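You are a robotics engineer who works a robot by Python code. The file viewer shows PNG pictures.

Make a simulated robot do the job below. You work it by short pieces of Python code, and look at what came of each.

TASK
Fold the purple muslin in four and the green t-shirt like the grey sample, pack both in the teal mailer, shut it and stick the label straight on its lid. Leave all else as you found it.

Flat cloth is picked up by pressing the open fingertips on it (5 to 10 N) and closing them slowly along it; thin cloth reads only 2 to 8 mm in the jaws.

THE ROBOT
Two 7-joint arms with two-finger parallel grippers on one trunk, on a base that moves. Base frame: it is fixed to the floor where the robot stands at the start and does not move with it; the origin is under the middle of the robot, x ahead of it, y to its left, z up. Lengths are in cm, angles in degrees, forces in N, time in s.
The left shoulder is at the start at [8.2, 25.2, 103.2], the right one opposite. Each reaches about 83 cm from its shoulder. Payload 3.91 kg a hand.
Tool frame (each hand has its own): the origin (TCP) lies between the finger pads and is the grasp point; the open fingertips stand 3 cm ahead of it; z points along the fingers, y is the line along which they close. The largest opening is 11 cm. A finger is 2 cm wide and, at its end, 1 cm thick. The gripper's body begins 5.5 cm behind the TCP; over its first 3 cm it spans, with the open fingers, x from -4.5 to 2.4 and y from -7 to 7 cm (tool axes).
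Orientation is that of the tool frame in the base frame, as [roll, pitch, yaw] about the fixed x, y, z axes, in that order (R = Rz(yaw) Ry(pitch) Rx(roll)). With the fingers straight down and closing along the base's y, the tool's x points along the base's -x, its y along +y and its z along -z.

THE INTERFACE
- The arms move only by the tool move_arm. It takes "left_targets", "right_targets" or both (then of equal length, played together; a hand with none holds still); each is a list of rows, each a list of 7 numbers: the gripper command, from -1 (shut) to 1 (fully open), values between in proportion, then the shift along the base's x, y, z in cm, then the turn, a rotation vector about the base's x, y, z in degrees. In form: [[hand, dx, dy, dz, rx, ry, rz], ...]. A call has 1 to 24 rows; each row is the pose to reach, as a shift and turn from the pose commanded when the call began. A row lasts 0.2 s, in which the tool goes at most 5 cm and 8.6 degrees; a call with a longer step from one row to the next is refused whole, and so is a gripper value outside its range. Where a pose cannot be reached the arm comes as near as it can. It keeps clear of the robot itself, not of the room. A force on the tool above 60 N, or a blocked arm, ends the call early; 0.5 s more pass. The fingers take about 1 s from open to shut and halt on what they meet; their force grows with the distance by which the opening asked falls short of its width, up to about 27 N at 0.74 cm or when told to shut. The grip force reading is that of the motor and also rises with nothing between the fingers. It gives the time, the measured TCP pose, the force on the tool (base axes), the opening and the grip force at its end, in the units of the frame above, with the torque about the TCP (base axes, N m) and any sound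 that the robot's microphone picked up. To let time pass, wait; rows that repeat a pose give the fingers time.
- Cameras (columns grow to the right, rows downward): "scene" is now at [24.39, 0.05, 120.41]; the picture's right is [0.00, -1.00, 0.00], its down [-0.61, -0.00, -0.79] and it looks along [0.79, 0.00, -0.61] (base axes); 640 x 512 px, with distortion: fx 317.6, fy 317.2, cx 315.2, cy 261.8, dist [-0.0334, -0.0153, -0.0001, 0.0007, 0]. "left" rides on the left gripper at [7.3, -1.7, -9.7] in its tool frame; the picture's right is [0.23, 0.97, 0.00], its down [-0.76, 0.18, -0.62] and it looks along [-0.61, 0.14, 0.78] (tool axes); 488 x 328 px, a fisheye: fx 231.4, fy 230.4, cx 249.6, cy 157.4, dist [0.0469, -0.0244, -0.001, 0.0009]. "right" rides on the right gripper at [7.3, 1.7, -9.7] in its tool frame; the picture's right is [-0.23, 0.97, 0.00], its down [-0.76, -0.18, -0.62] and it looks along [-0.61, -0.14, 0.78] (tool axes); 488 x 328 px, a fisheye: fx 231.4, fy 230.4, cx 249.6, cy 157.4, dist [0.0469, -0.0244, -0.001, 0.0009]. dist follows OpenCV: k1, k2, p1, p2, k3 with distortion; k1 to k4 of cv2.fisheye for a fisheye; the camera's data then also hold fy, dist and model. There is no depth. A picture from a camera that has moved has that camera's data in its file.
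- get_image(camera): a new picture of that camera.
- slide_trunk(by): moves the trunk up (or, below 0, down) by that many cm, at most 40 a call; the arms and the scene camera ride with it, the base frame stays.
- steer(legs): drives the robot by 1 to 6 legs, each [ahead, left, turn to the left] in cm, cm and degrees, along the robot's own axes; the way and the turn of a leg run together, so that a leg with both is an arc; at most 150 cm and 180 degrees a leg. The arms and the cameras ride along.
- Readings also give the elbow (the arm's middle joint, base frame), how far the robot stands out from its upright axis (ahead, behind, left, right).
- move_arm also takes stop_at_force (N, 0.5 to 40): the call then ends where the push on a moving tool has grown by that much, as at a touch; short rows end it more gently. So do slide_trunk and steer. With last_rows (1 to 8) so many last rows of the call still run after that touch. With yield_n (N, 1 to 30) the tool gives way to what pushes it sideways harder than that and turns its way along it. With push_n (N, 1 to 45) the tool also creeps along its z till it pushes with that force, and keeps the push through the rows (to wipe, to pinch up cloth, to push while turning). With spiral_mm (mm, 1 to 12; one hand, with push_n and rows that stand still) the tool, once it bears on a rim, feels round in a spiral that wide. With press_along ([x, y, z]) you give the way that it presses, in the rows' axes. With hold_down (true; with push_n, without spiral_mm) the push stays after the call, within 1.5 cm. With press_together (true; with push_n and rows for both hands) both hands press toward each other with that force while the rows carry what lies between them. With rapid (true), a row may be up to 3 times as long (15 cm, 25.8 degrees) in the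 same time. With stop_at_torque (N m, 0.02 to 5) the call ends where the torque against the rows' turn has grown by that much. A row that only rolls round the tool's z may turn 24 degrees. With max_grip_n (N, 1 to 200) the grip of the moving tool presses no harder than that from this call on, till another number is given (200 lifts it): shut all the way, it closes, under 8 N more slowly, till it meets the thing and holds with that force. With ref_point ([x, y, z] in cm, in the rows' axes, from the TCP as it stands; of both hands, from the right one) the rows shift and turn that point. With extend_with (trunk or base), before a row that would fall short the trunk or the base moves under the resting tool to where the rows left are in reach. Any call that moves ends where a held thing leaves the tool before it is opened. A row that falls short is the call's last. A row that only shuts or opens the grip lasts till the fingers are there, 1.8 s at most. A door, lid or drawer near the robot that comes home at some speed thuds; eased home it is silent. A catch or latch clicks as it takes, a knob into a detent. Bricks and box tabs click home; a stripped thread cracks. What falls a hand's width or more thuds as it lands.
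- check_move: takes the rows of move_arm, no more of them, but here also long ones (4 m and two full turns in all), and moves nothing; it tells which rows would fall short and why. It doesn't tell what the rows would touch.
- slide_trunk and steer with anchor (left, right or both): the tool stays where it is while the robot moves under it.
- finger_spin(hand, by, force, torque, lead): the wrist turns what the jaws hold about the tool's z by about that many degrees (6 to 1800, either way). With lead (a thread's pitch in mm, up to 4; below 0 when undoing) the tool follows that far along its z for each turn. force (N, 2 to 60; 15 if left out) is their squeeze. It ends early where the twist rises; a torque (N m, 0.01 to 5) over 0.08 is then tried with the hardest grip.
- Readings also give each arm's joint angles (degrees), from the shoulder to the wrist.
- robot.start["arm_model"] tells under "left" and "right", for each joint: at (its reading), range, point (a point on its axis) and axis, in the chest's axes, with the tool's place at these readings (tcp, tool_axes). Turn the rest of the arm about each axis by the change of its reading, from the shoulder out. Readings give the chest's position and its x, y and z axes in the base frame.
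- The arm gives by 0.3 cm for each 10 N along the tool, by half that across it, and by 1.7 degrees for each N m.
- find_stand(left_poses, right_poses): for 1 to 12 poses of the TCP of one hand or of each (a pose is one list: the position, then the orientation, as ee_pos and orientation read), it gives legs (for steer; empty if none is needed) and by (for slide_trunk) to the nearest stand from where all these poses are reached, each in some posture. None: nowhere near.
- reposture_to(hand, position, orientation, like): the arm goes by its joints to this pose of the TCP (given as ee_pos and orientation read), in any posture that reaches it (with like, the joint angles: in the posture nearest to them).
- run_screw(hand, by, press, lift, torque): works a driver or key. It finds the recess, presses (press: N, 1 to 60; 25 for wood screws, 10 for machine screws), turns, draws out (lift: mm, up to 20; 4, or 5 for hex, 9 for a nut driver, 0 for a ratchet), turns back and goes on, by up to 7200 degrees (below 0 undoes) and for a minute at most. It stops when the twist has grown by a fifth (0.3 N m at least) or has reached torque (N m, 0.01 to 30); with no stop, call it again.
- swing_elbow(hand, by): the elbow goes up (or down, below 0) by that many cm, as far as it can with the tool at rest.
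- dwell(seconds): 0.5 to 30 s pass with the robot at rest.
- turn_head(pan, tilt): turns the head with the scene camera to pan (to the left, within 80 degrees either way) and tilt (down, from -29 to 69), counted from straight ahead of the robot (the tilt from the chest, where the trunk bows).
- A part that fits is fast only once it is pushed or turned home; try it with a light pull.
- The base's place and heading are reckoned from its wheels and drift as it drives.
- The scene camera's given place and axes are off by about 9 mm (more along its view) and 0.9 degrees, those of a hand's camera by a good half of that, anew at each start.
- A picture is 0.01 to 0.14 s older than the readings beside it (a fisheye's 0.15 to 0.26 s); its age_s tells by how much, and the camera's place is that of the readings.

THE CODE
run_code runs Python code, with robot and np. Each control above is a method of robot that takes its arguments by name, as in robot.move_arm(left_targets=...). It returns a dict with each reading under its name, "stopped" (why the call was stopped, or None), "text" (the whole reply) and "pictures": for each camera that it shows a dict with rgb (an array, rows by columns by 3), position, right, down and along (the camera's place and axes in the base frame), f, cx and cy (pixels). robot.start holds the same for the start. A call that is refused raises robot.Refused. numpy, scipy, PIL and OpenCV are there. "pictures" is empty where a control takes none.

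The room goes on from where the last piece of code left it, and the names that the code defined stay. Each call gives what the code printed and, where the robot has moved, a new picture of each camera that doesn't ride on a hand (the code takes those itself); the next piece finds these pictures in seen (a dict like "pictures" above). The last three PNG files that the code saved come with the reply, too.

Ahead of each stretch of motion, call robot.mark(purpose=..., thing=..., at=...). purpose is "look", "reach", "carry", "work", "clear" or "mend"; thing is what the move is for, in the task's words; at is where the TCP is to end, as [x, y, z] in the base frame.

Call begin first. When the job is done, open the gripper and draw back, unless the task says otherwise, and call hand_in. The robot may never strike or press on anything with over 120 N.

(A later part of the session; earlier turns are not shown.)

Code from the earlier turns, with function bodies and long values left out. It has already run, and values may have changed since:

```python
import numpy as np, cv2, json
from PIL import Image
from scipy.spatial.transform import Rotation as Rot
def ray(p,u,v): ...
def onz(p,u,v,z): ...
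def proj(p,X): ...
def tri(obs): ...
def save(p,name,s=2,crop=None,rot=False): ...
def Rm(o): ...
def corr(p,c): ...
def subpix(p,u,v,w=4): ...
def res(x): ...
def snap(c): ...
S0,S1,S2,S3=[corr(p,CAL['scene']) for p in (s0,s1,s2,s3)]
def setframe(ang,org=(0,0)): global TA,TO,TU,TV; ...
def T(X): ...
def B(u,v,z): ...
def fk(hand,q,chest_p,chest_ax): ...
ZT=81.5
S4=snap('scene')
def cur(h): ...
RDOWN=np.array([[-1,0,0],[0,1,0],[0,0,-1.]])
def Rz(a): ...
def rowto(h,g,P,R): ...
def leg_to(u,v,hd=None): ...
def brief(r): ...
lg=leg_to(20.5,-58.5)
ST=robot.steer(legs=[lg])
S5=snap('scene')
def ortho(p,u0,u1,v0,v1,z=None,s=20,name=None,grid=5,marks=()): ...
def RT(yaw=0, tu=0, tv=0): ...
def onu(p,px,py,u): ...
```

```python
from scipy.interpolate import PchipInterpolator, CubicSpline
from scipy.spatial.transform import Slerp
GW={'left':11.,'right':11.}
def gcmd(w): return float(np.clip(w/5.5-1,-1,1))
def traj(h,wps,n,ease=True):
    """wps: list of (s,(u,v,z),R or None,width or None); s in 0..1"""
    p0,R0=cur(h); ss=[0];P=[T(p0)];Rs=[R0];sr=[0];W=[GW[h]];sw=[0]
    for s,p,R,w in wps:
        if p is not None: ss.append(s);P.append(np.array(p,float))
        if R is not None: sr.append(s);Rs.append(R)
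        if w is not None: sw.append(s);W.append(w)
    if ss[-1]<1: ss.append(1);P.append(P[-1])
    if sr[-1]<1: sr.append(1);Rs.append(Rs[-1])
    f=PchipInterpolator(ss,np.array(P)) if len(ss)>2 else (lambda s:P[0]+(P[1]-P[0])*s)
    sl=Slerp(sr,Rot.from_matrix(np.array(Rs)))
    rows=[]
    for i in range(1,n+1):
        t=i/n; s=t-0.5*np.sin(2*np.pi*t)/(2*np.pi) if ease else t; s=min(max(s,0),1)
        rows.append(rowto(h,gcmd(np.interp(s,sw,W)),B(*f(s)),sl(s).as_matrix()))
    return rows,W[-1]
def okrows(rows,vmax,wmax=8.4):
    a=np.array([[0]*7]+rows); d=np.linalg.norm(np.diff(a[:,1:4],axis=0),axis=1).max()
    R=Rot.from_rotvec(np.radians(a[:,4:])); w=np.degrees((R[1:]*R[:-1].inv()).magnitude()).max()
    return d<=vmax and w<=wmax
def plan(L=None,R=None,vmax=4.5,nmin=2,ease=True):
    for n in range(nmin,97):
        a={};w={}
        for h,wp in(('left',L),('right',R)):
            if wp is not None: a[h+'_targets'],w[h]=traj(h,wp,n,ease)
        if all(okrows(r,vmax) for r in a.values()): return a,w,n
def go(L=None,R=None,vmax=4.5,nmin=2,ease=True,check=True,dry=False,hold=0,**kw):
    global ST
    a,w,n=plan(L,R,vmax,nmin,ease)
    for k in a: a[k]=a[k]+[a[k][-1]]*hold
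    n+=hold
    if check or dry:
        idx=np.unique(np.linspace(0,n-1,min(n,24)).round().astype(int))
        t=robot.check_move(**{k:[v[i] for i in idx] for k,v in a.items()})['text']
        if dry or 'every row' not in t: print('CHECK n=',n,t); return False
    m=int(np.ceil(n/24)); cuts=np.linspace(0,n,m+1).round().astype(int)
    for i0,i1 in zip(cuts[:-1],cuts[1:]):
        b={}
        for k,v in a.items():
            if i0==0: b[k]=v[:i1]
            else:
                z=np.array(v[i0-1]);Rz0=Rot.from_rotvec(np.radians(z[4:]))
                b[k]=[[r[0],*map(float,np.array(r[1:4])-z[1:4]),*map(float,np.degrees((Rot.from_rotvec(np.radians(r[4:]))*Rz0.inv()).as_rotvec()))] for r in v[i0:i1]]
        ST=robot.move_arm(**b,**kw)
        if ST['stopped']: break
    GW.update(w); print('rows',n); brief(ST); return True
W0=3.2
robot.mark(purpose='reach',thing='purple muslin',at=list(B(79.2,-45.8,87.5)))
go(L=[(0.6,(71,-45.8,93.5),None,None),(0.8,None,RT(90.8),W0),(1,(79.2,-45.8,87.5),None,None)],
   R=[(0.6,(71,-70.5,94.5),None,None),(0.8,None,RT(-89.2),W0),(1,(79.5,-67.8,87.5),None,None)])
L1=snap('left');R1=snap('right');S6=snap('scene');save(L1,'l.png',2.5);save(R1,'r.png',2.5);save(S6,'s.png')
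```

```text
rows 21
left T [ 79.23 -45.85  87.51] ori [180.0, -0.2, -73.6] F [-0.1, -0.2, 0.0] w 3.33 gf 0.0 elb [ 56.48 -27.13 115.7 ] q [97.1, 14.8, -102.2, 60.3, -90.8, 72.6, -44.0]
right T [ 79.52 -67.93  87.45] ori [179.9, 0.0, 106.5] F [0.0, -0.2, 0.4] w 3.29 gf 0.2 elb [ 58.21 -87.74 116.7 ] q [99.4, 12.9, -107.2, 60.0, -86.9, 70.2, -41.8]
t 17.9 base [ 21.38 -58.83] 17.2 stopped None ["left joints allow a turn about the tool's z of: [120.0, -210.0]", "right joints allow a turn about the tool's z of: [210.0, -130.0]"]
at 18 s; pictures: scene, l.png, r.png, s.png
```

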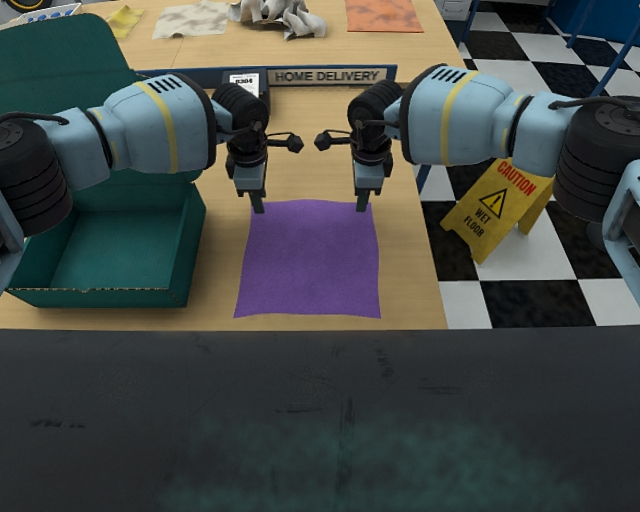

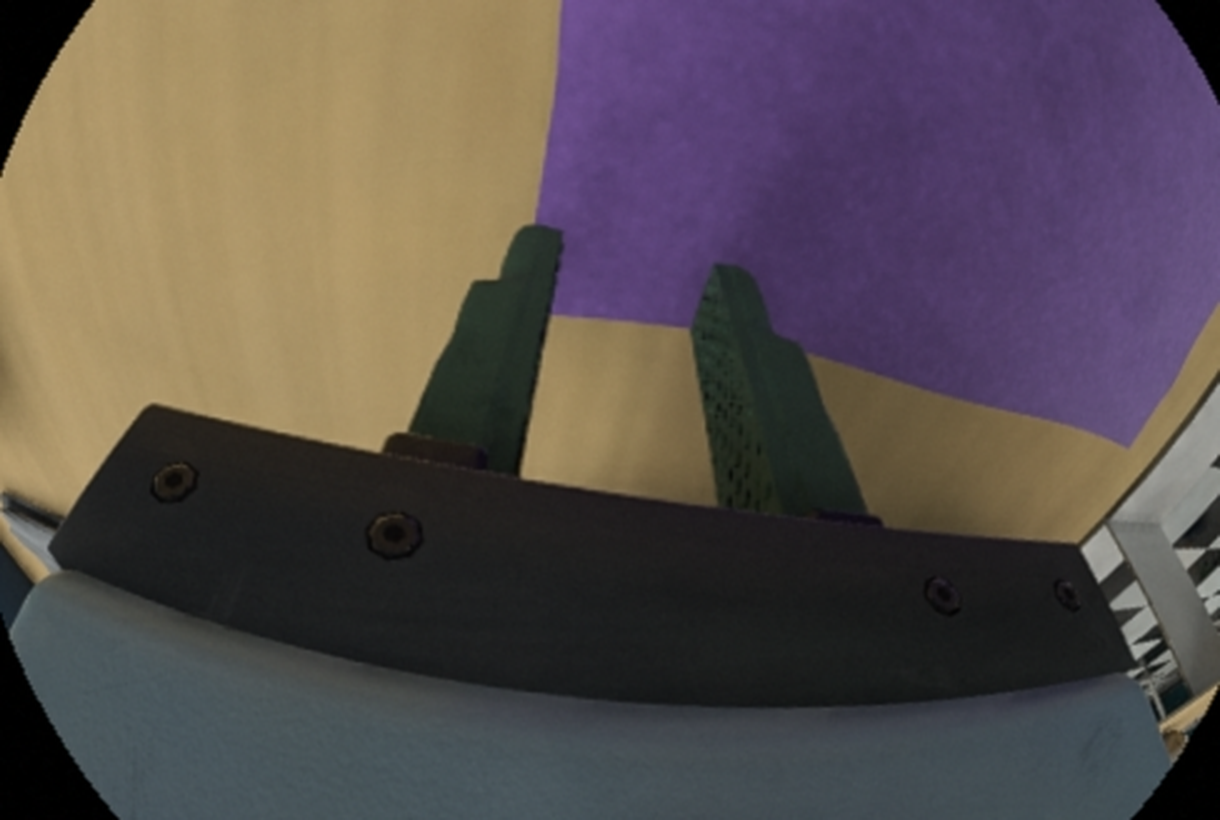

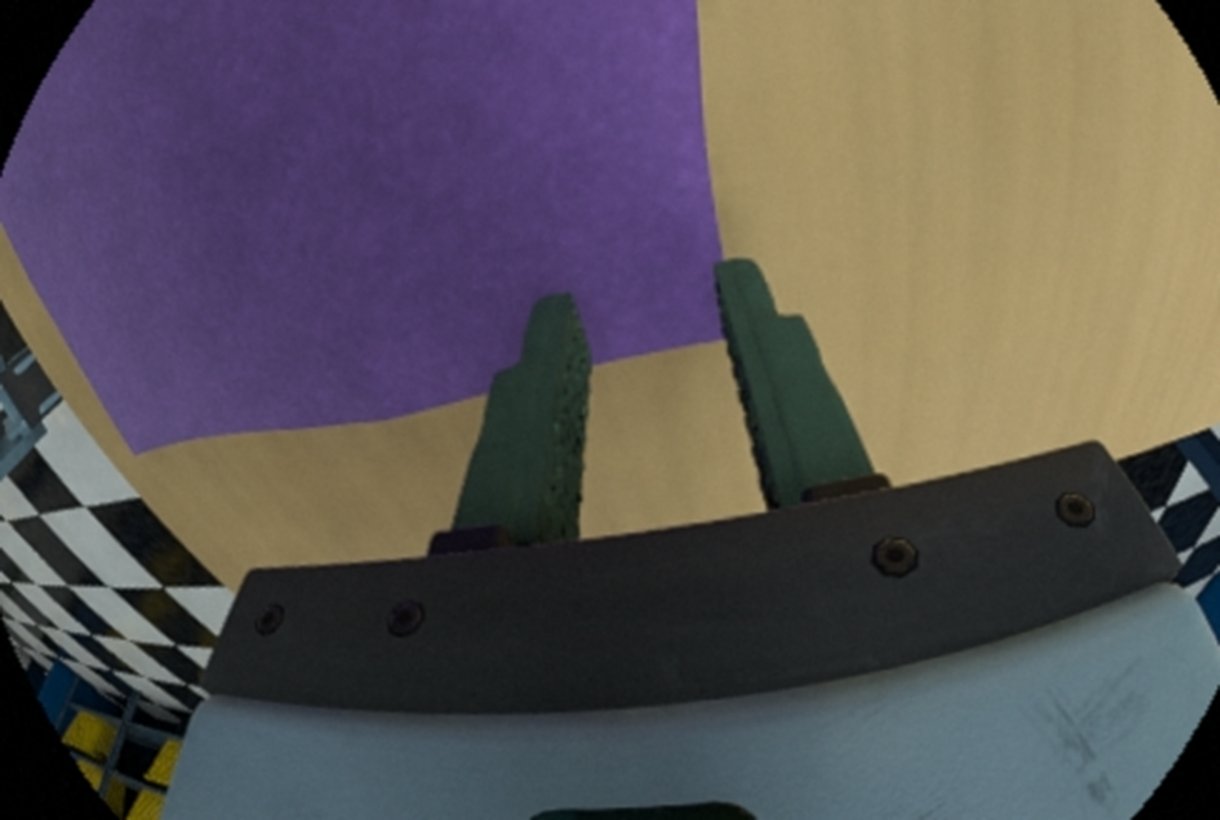

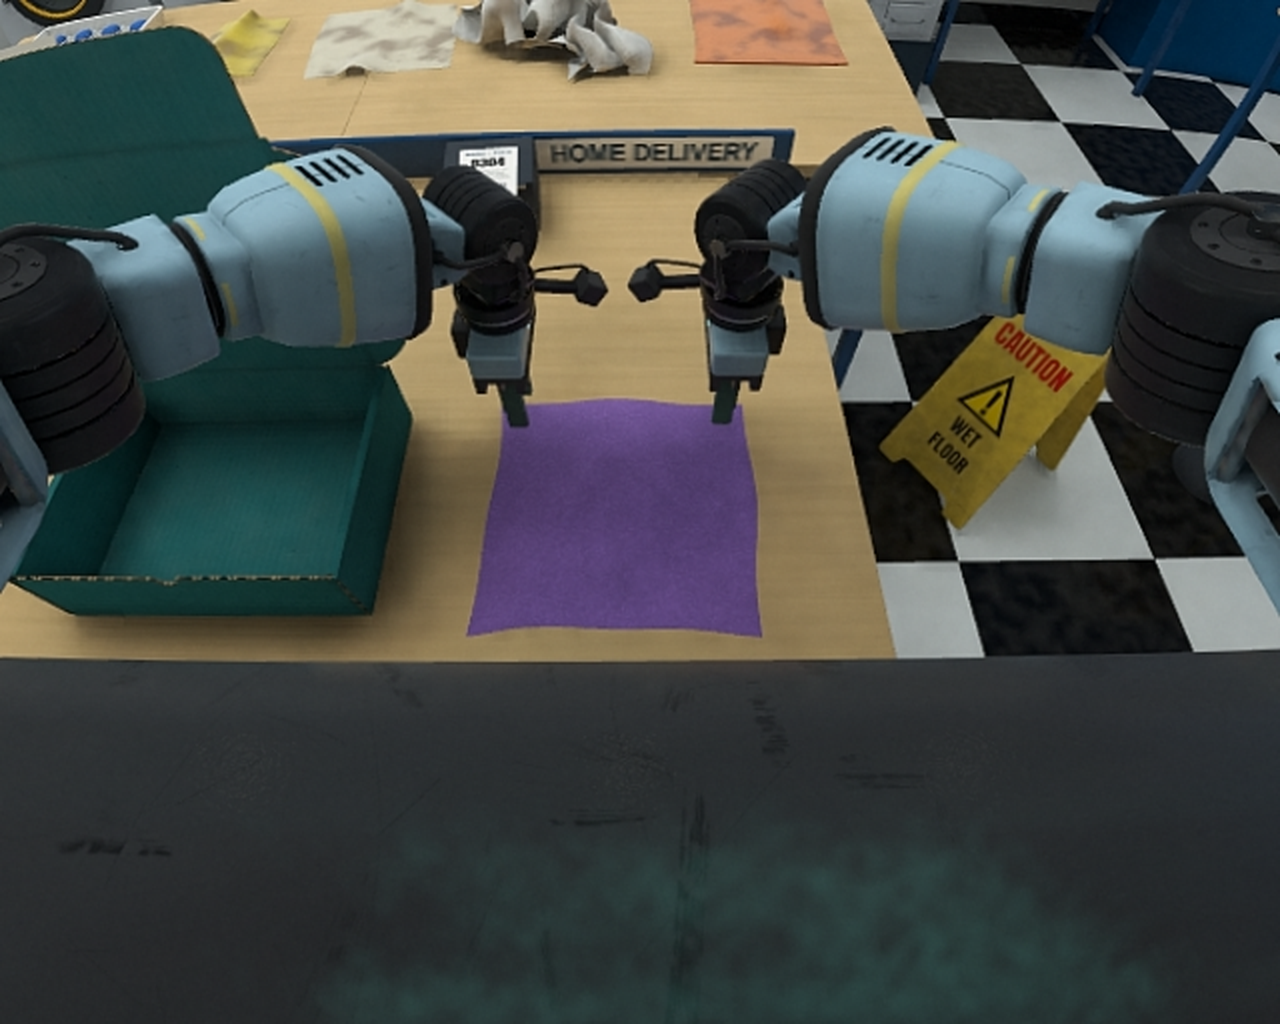

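```python
def tips(h):
    p,R=cur(h);w=ST[h+'_gripper_width']/2
    return [p+R@np.array([a,b*w,3]) for b in(-1,1) for a in(1,-1)]
print('L tips pred',proj(L1,tips('left'))*2.5+1.25)
print('R tips pred',proj(R1,tips('right'))*2.5+1.25)
print('S tips',proj(S6,tips('left'))*2+1,proj(S6,tips('right'))*2+1)
f=lambda p,pts,s=2.5,z=None:[T(onz(p,(a-s/2)/s,(b-s/2)/s,ZT if z is None else z)) for a,b in pts]
print('L edge',f(L1,[(562,2),(552,120),(536,220),(555,315),(690,328),(1130,447)]))
print('R edge',f(R1,[(697,2),(706,140),(722,255),(720,338),(594,364),(135,455)]))
print('NL',tri([(L1,1130/2.5-.5,447/2.5-.5),(S6,233.5,317.5)]),'NR',tri([(R1,135/2.5-.5,455/2.5-.5),(S6,380.5,318.5)]))
ortho(L1,68,88,-58,-38,s=30,name='a.png',grid=1,marks=[T(t) for t in tips('left')]);ortho(R1,68,88,-76,-56,s=30,name='b.png',grid=1,marks=[T(t) for t in tips('right')]);
```

```text
L tips pred [[558.52 227.33]
 [544.4  304.11]
 [704.73 258.02]
 [680.28 330.2 ]]
R tips pred [[575.48 291.02]
 [596.62 357.56]
 [711.75 263.45]
 [723.19 333.54]]
S tips [[532.51 392.45]
 [514.18 392.52]
 [529.79 416.51]
 [511.   416.56]] [[719.59 417.05]
 [738.53 417.09]
 [717.67 393.16]
 [736.16 393.2 ]]
L edge [array([ 82.06, -51.46,  81.5 ]), array([ 81.69, -48.48,  81.5 ]), array([ 81.6 , -45.65,  81.5 ]), array([ 80.55, -42.77,  81.5 ]), array([ 76.48, -43.27,  81.5 ]), array([ 53.03, -42.84,  81.5 ])]
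R edge [array([ 82.12, -61.13,  81.5 ]), array([ 81.73, -64.73,  81.5 ]), array([ 81.68, -68.16,  81.5 ]), array([ 81.27, -71.  ,  81.5 ]), array([ 77.16, -71.14,  81.5 ]), array([ 53.93, -71.15,  81.5 ])]
NL (array([ 63.7 , -27.01,  82.05]), [0.02, 0.02]) NR (array([ 71.57, -53.11,  81.82]), [0.44, 0.44])
at 18 s; pictures: a.png, b.png
```

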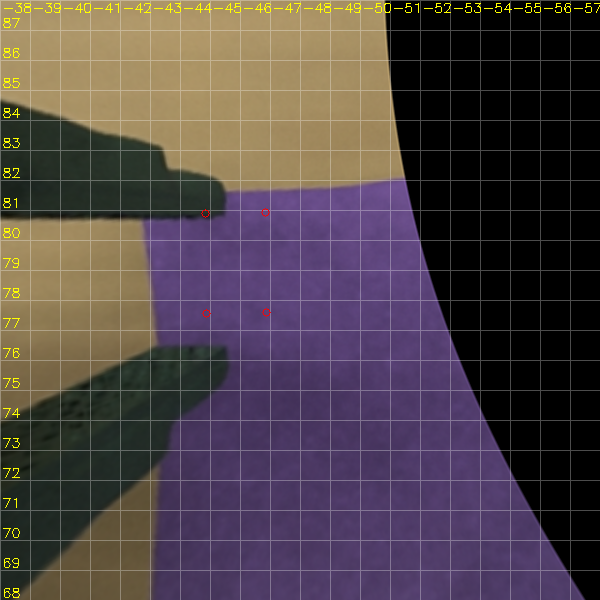

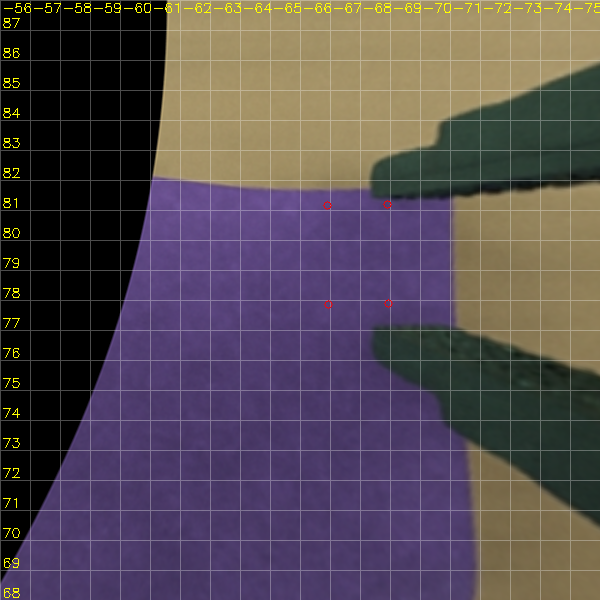

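```python
def pinch(hands,w0,force=7,step=0.4,pre=4,grip=None):
    global ST
    ws=[w0]*pre+list(np.arange(w0-step,0.35,-step))+[0,0]
    rows=[[gcmd(w),0,0,0,0,0,0] for w in ws]
    kw={} if grip is None else dict(max_grip_n=grip)
    ST=robot.move_arm(**{h+'_targets':rows for h in hands},push_n=force,**kw)
    for h in hands: GW[h]=0
    brief(ST)
robot.mark(purpose='reach',thing='purple muslin',at=list(B(78.95,-45.7,84.9)))
go(L=[(1,(78.95,-45.7,85.4),None,None)],R=[(1,(78.95,-68.2,85.4),None,None)],vmax=1.0,stop_at_force=5)
robot.mark(purpose='work',thing='purple muslin',at=list(B(78.95,-45.7,84.8)))
pinch(['left','right'],W0)
L2=snap('left');R2=snap('right');S7=snap('scene');save(L2,'l.png',2.5);save(R2,'r.png',2.5);ortho(S7,48,92,-86,-28,z=81.9,name='o.png');
```

```text
rows 4
left T [ 78.94 -45.66  85.37] ori [180.0, -0.1, -73.6] F [0.2, -0.2, 0.4] w 3.15 gf 0.0 elb [ 56.31 -27.29 114.51] q [95.2, 14.5, -102.8, 59.1, -91.7, 70.7, -44.4]
right T [ 78.99 -68.16  85.48] ori [179.9, 0.1, 106.5] F [0.0, -0.2, 0.3] w 3.29 gf 0.2 elb [ 58.05 -87.92 115.7 ] q [97.7, 13.0, -107.8, 60.0, -88.0, 68.4, -41.5]
t 19.9 base [ 21.37 -58.83] 17.2 stopped None ["left joints allow a turn about the tool's z of: [120.0, -210.0]", "right joints allow a turn about the tool's z of: [210.0, -130.0]"]
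left T [ 79.01 -45.75  85.34] ori [-179.7, -0.2, -73.5] F [1.1, 0.5, 7.1] w 0.18 gf 27.2 elb [ 56.32 -27.4  114.5 ] q [95.0, 14.3, -102.8, 58.8, -91.9, 70.5, -44.4]
right T [ 78.92 -68.1   84.99] ori [179.8, -0.2, 106.5] F [-0.6, 0.5, 6.3] w 0.18 gf 27.1 elb [ 57.98 -87.82 115.3 ] q [97.0, 12.9, -107.7, 59.5, -88.2, 67.9, -41.8]
t 24.3 base [ 21.38 -58.83] 17.2 stopped None ["left joints allow a turn about the tool's z of: [120.0, -210.0]", "right joints allow a turn about the tool's z of: [210.0, -130.0]"]
at 24 s; pictures: scene, l.png, r.png, o.png
```

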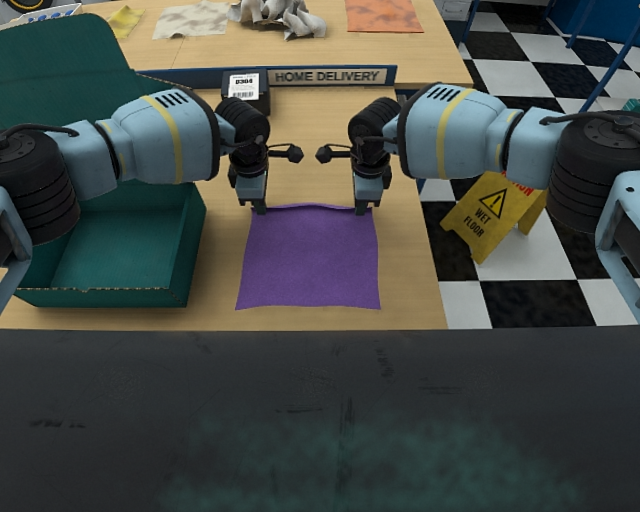

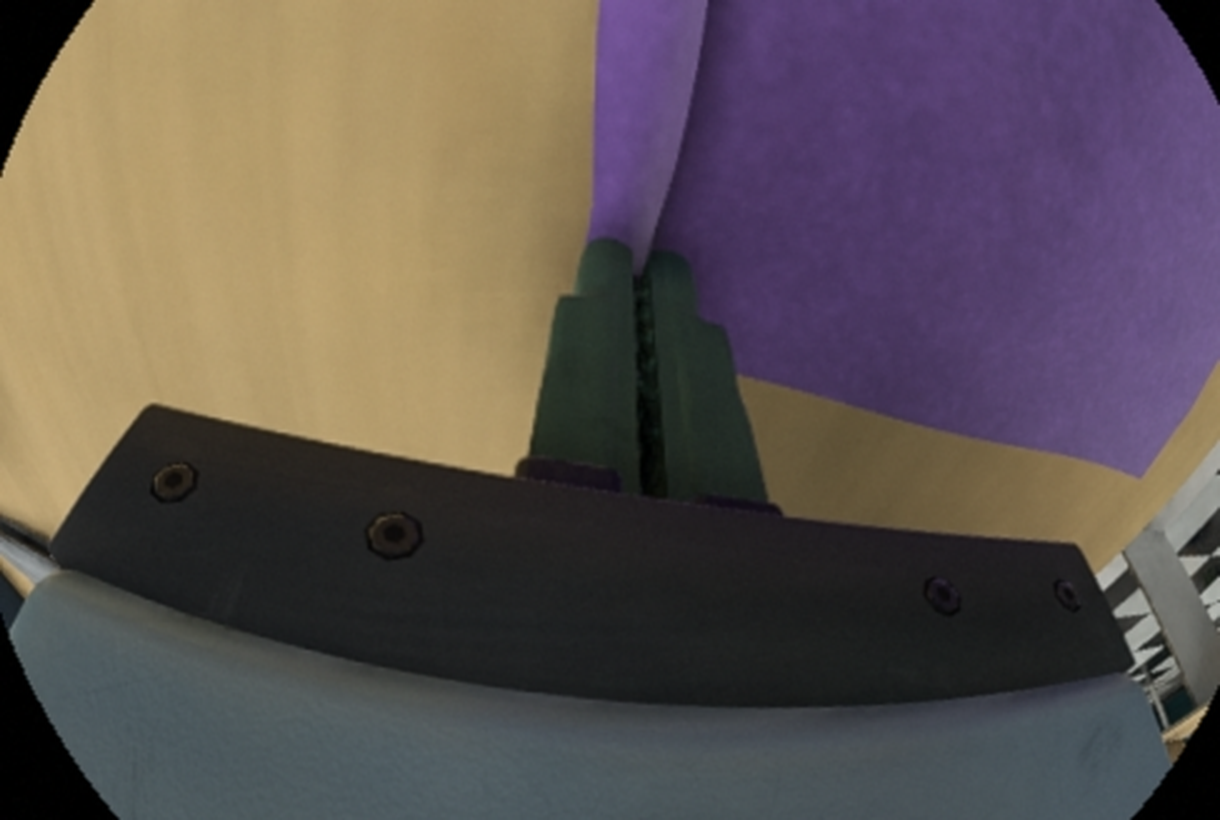

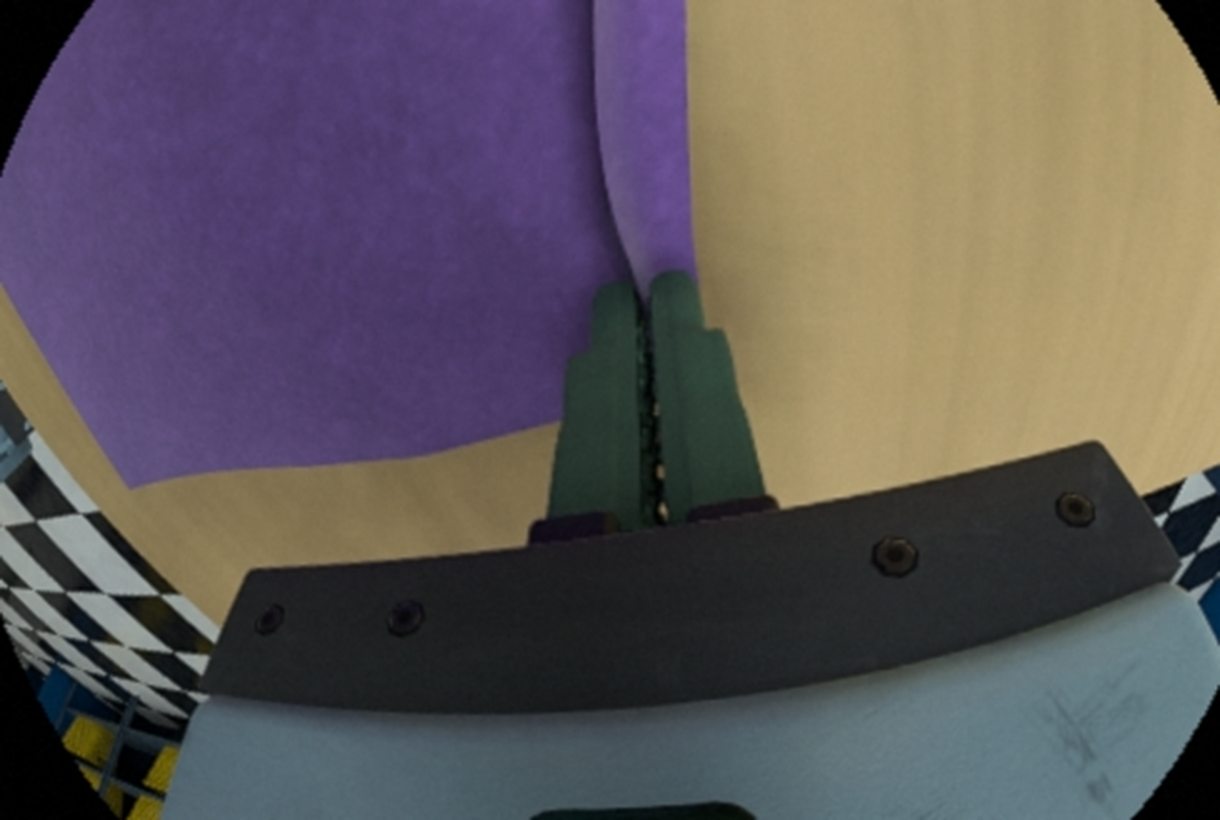

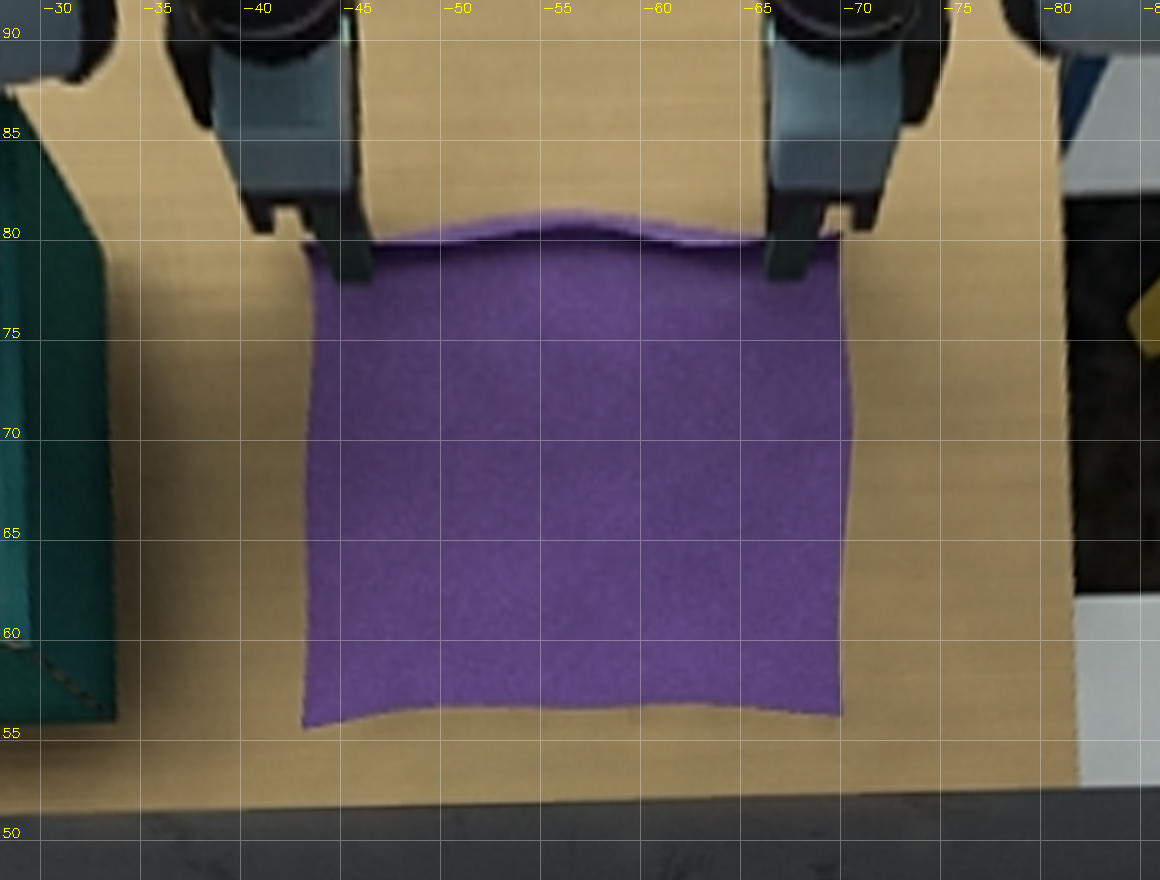

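```python
ZT=82.0
def arc(p0,p1,H,n=8,R=None):
    p0=np.array(p0,float);p1=np.array(p1,float);out=[]
    for i in range(1,n+1):
        a=np.pi*i/n; k=(1-np.cos(a))/2
        p=p0+(p1-p0)*k; p[2]+=H*np.sin(a); out.append((i/n,p,R if i==n else None,None))
    return out
pl=T(ST['left_ee_pos']);pr=T(ST['right_ee_pos'])
robot.mark(purpose='work',thing='purple muslin',at=list(B(60.2,-45.5,86.5)))
go(L=arc(pl,(60.2,-45.5,86.5),7.8),R=arc(pr,(60.5,-68.1,86.2),7.8),vmax=2.5)
L2=snap('left');R2=snap('right');S7=snap('scene');save(L2,'l.png',2);save(R2,'r.png',2);ortho(S7,48,82,-80,-34,name='o.png');
```

```text
rows 18
left T [ 60.09 -45.5   86.28] ori [180.0, -0.2, -73.6] F [0.7, -2.8, 2.5] w 0.18 gf 26.9 elb [ 53.08 -17.34 116.01] q [97.8, 32.5, -108.8, 111.4, -106.6, 71.0, -7.7]
right T [ 60.46 -68.03  85.86] ori [179.8, -0.3, 106.5] F [-1.3, 2.8, 0.5] w 0.18 gf 27.6 elb [ 56.38 -96.06 117.5 ] q [101.4, 27.3, -113.8, 109.6, -104.6, 66.8, -3.2]
t 28.4 base [ 21.37 -58.83] 17.2 stopped None ["left joints allow a turn about the tool's z of: [170.0, -210.0]", "right joints allow a turn about the tool's z of: [180.0, -170.0]"]
at 28 s; pictures: scene, l.png, r.png, o.png
```

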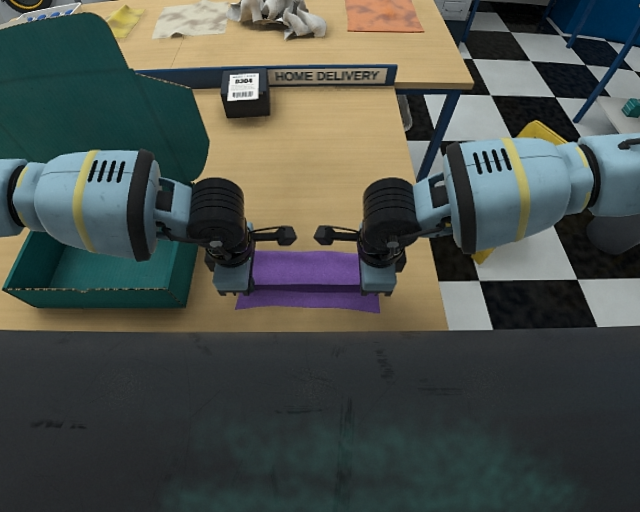

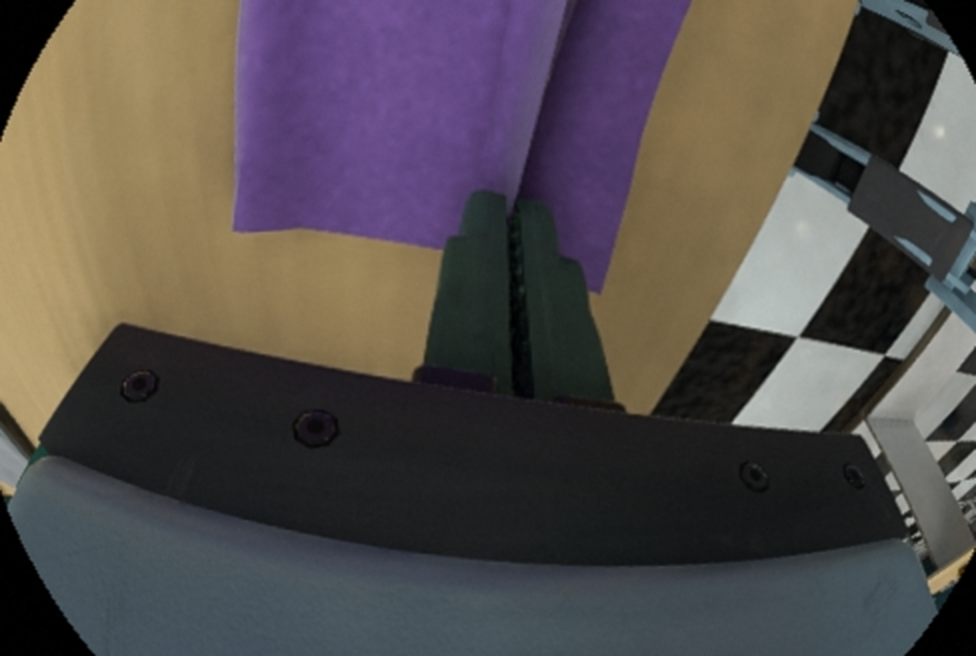

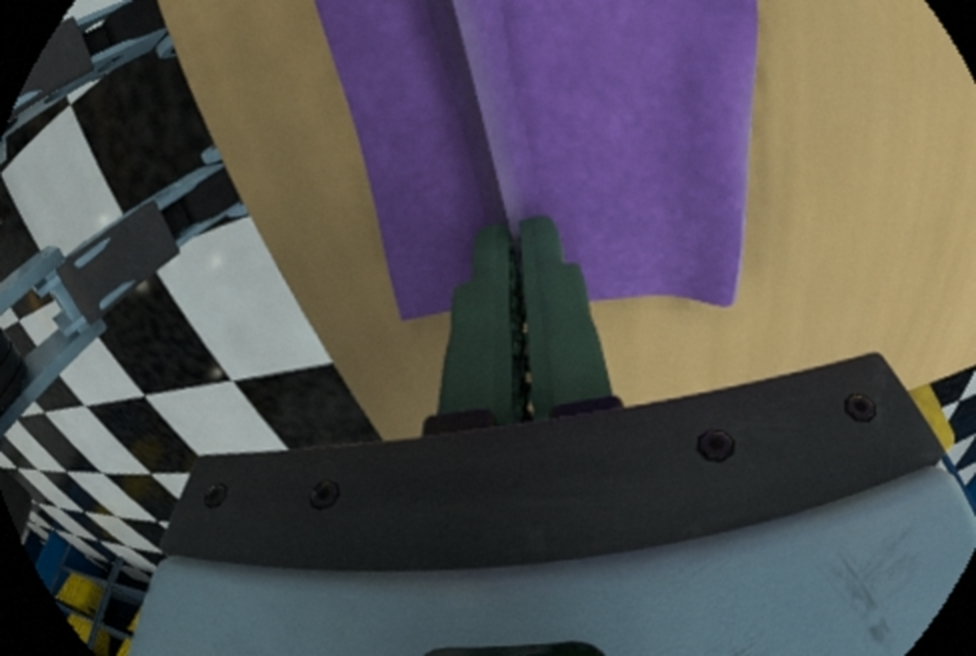

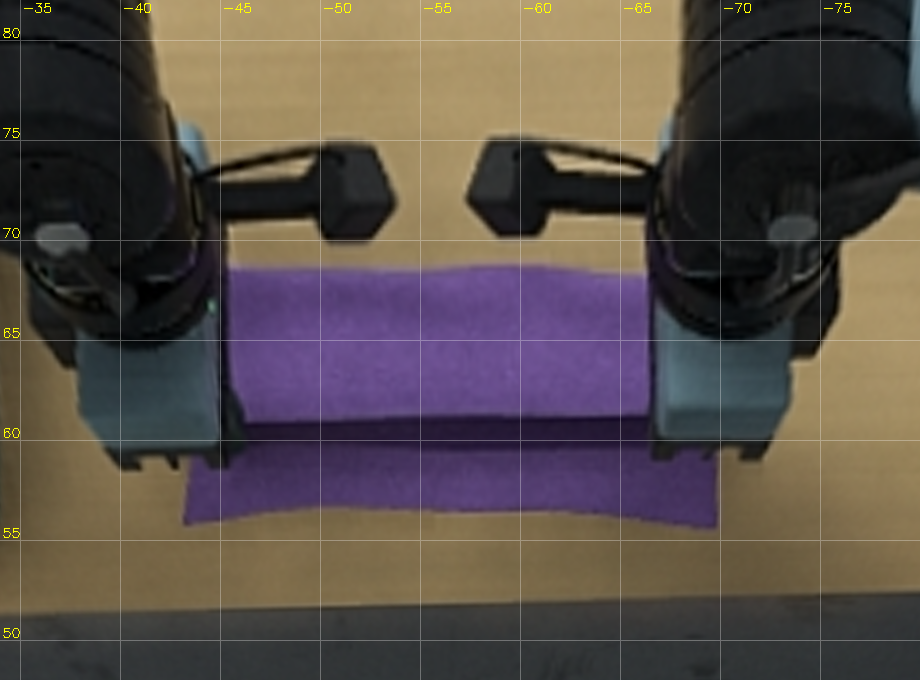

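```python
pl=T(ST['left_ee_pos']);pr=T(ST['right_ee_pos'])
robot.mark(purpose='clear',thing='purple muslin',at=list(B(*(pl+[0,0,0.3]))))
go(L=[(1,pl+[-0.2,0,0.3],None,8.5)],R=[(1,pr+[-0.4,0,0.4],None,8.5)],nmin=6)
L2=snap('left');R2=snap('right');S7=snap('scene');save(L2,'l.png',2);save(R2,'r.png',2);ortho(S7,48,82,-80,-34,name='o.png');
```

```text
rows 6
left T [ 59.96 -45.43  86.39] ori [180.0, -0.2, -73.6] F [0.1, -0.2, -0.1] w 8.55 gf 0.1 elb [ 53.02 -17.23 116.01] q [97.9, 32.8, -108.7, 111.8, -106.6, 71.1, -7.5]
right T [ 60.19 -68.16  86.23] ori [179.8, 0.1, 106.4] F [-0.1, -0.4, 0.0] w 8.55 gf 0.0 elb [ 56.36 -96.15 117.7 ] q [101.8, 27.5, -113.8, 110.5, -104.6, 67.6, -2.5]
t 30.2 base [ 21.38 -58.83] 17.2 stopped None ["left joints allow a turn about the tool's z of: [170.0, -200.0]", "right joints allow a turn about the tool's z of: [180.0, -170.0]"]
at 30 s; pictures: scene, l.png, r.png, o.png
```

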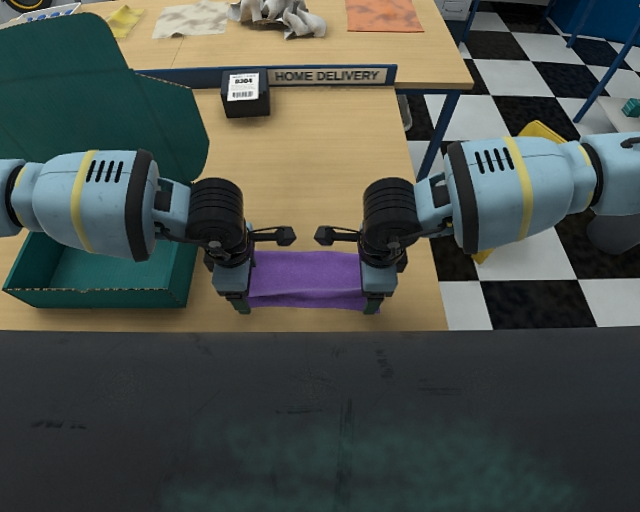

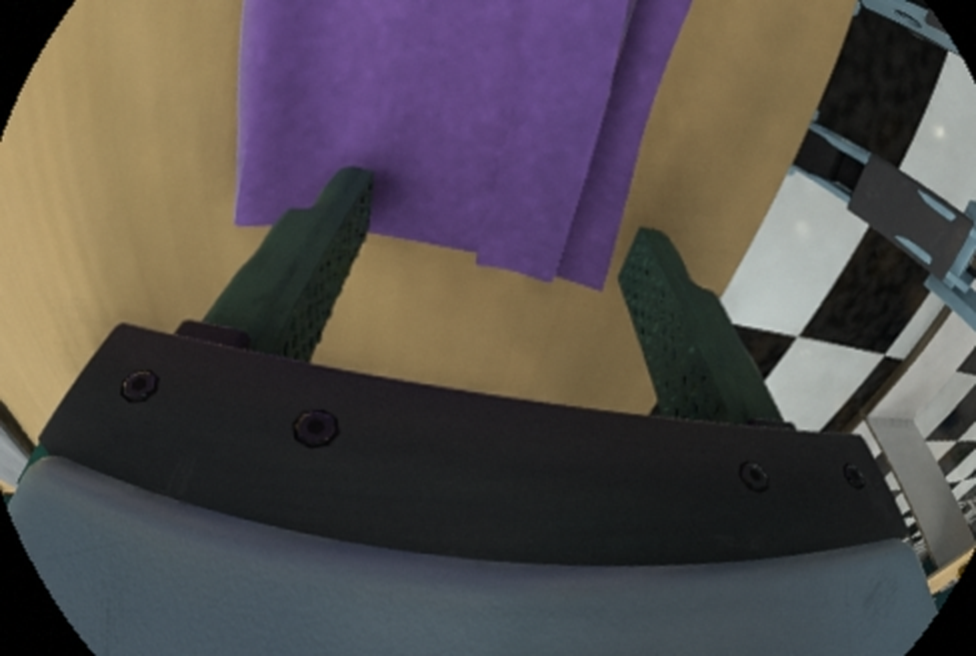

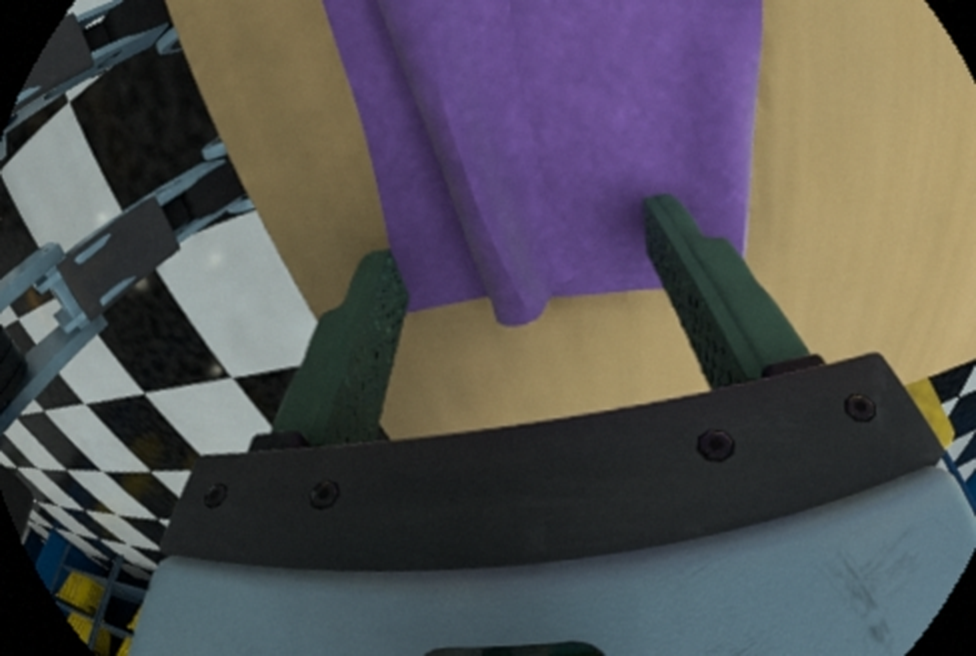

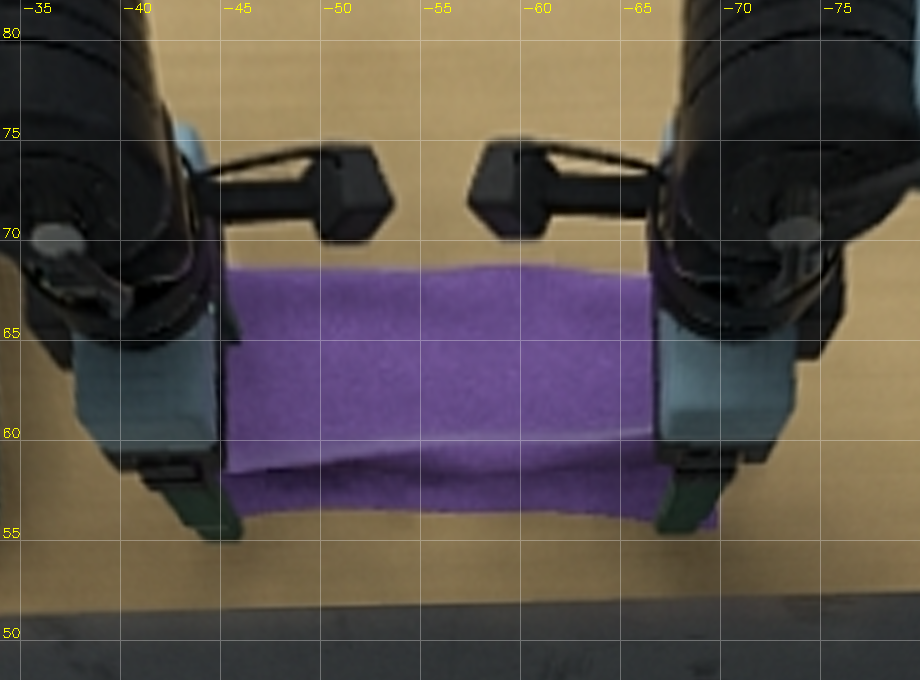

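```python
def enh(p,name,s,crop,gain=2.5):
    im=np.array(Image.fromarray(p['rgb']).crop(crop)).astype(float)
    m=np.median(im.reshape(-1,3),0); im=np.clip((im-m)*gain+m*1.2,0,255).astype(np.uint8)
    Image.fromarray(im).resize((int(im.shape[1]*s),int(im.shape[0]*s)),Image.LANCZOS).save(name)
enh(L2,'l.png',5,(150,0,360,170));enh(R2,'r.png',5,(150,0,360,180))
print('L',f(L2,[(476,252),(477,265),(553,281),(602,290),(235,224)],2,82.4))
print('R',f(R2,[(487,296),(498,322),(520,326),(545,308),(412,311),(737,290)],2,82.4))
```

```text
L [array([ 60.29, -43.81,  82.4 ]), array([ 60.16, -43.32,  82.4 ]), array([ 57.53, -43.3 ,  82.4 ]), array([ 55.74, -43.36,  82.4 ]), array([ 68.58, -43.2 ,  82.4 ])]
R [array([ 58.65, -70.24,  82.4 ]), array([ 58.77, -71.47,  82.4 ]), array([ 59.52, -71.83,  82.4 ]), array([ 60.55, -71.2 ,  82.4 ]), array([ 55.86, -70.3 ,  82.4 ]), array([ 67.84, -71.92,  82.4 ])]
at 30 s; pictures: l.png, r.png
```

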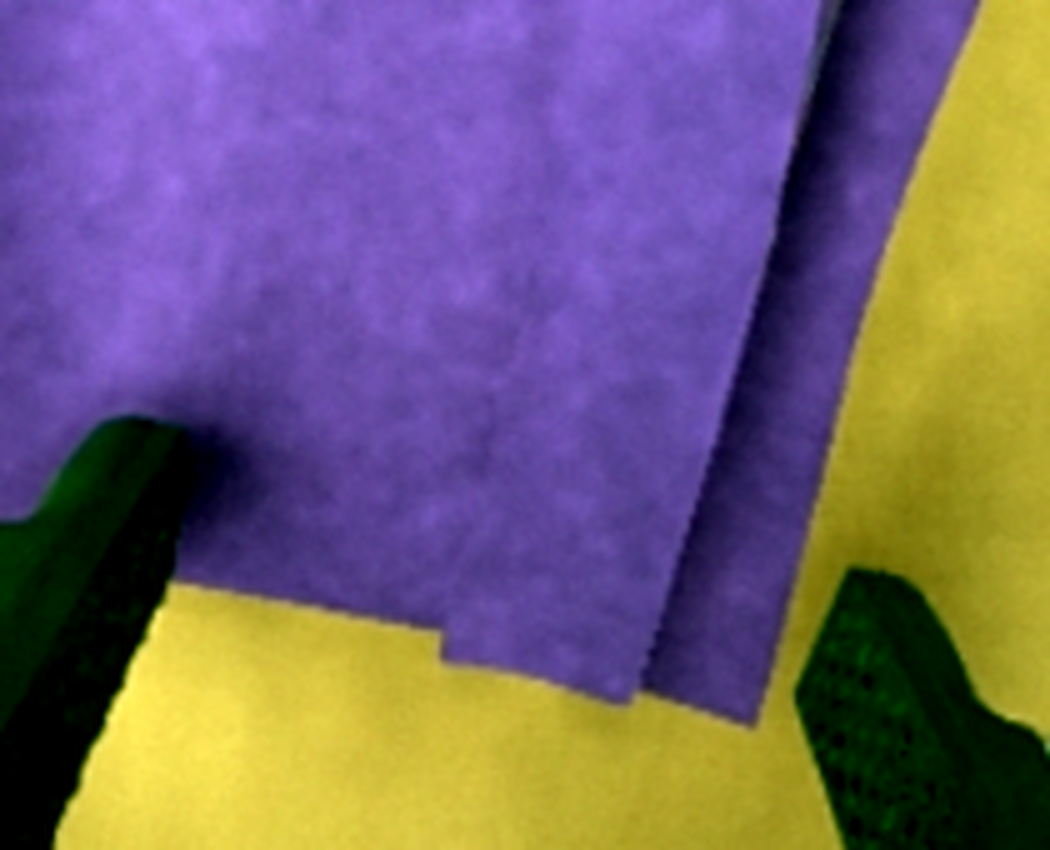

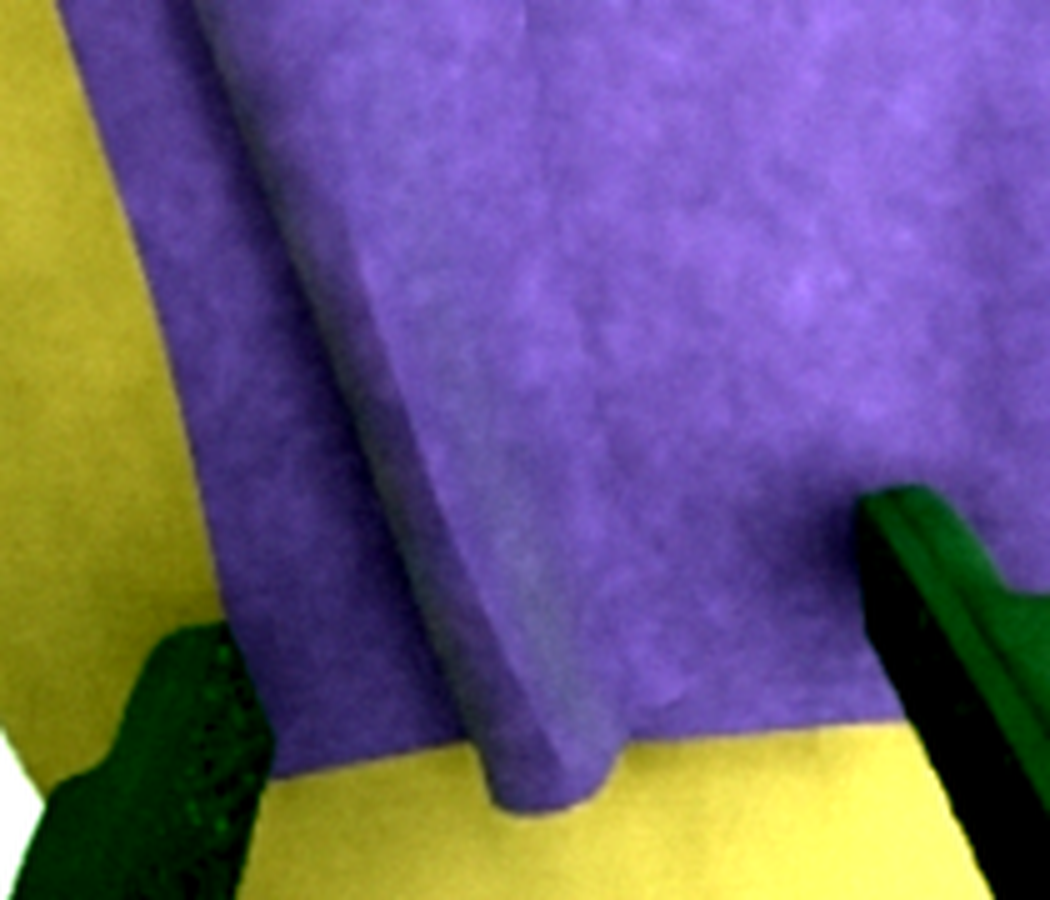

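```python
pl=T(ST['left_ee_pos']);pr=T(ST['right_ee_pos'])
robot.mark(purpose='work',thing='purple muslin',at=list(B(52.5,-45.5,87.5)))
go(L=[(0.2,(58.3,-45.5,85.8),None,8.5),(0.75,(54.2,-45.5,85.8),None,6.5),(1,(52.5,-45.5,87.3),None,6)],
   R=[(0.2,(58.5,-68.1,85.5),None,8.5),(0.75,(54.4,-68.1,85.5),None,6.5),(1,(52.7,-68.1,87.0),None,6)],vmax=1.0,ease=False)
L2=snap('left');R2=snap('right');S7=snap('scene');save(L2,'l.png',2);save(R2,'r.png',2);ortho(S7,48,82,-80,-34,name='o.png');
```

```text
rows 11
left T [ 52.52 -45.5   87.36] ori [-179.8, 0.1, -73.5] F [-0.1, -0.1, -0.1] w 6.14 gf 0.0 elb [ 52.27 -16.17 115.81] q [97.3, 34.9, -111.0, 126.6, -113.0, 74.2, 6.0]
right T [ 52.67 -68.08  87.05] ori [179.9, -0.1, 106.5] F [-0.2, -0.2, -0.1] w 5.92 gf 0.1 elb [ 56.03 -96.59 117.4 ] q [101.1, 28.3, -115.4, 124.7, -111.2, 70.4, 11.7]
t 33.0 base [ 21.38 -58.83] 17.2 stopped None ["left joints allow a turn about the tool's z of: [190.0, -190.0]", "right joints allow a turn about the tool's z of: [190.0, -190.0]"]
at 33 s; pictures: scene, l.png, r.png, o.png
```

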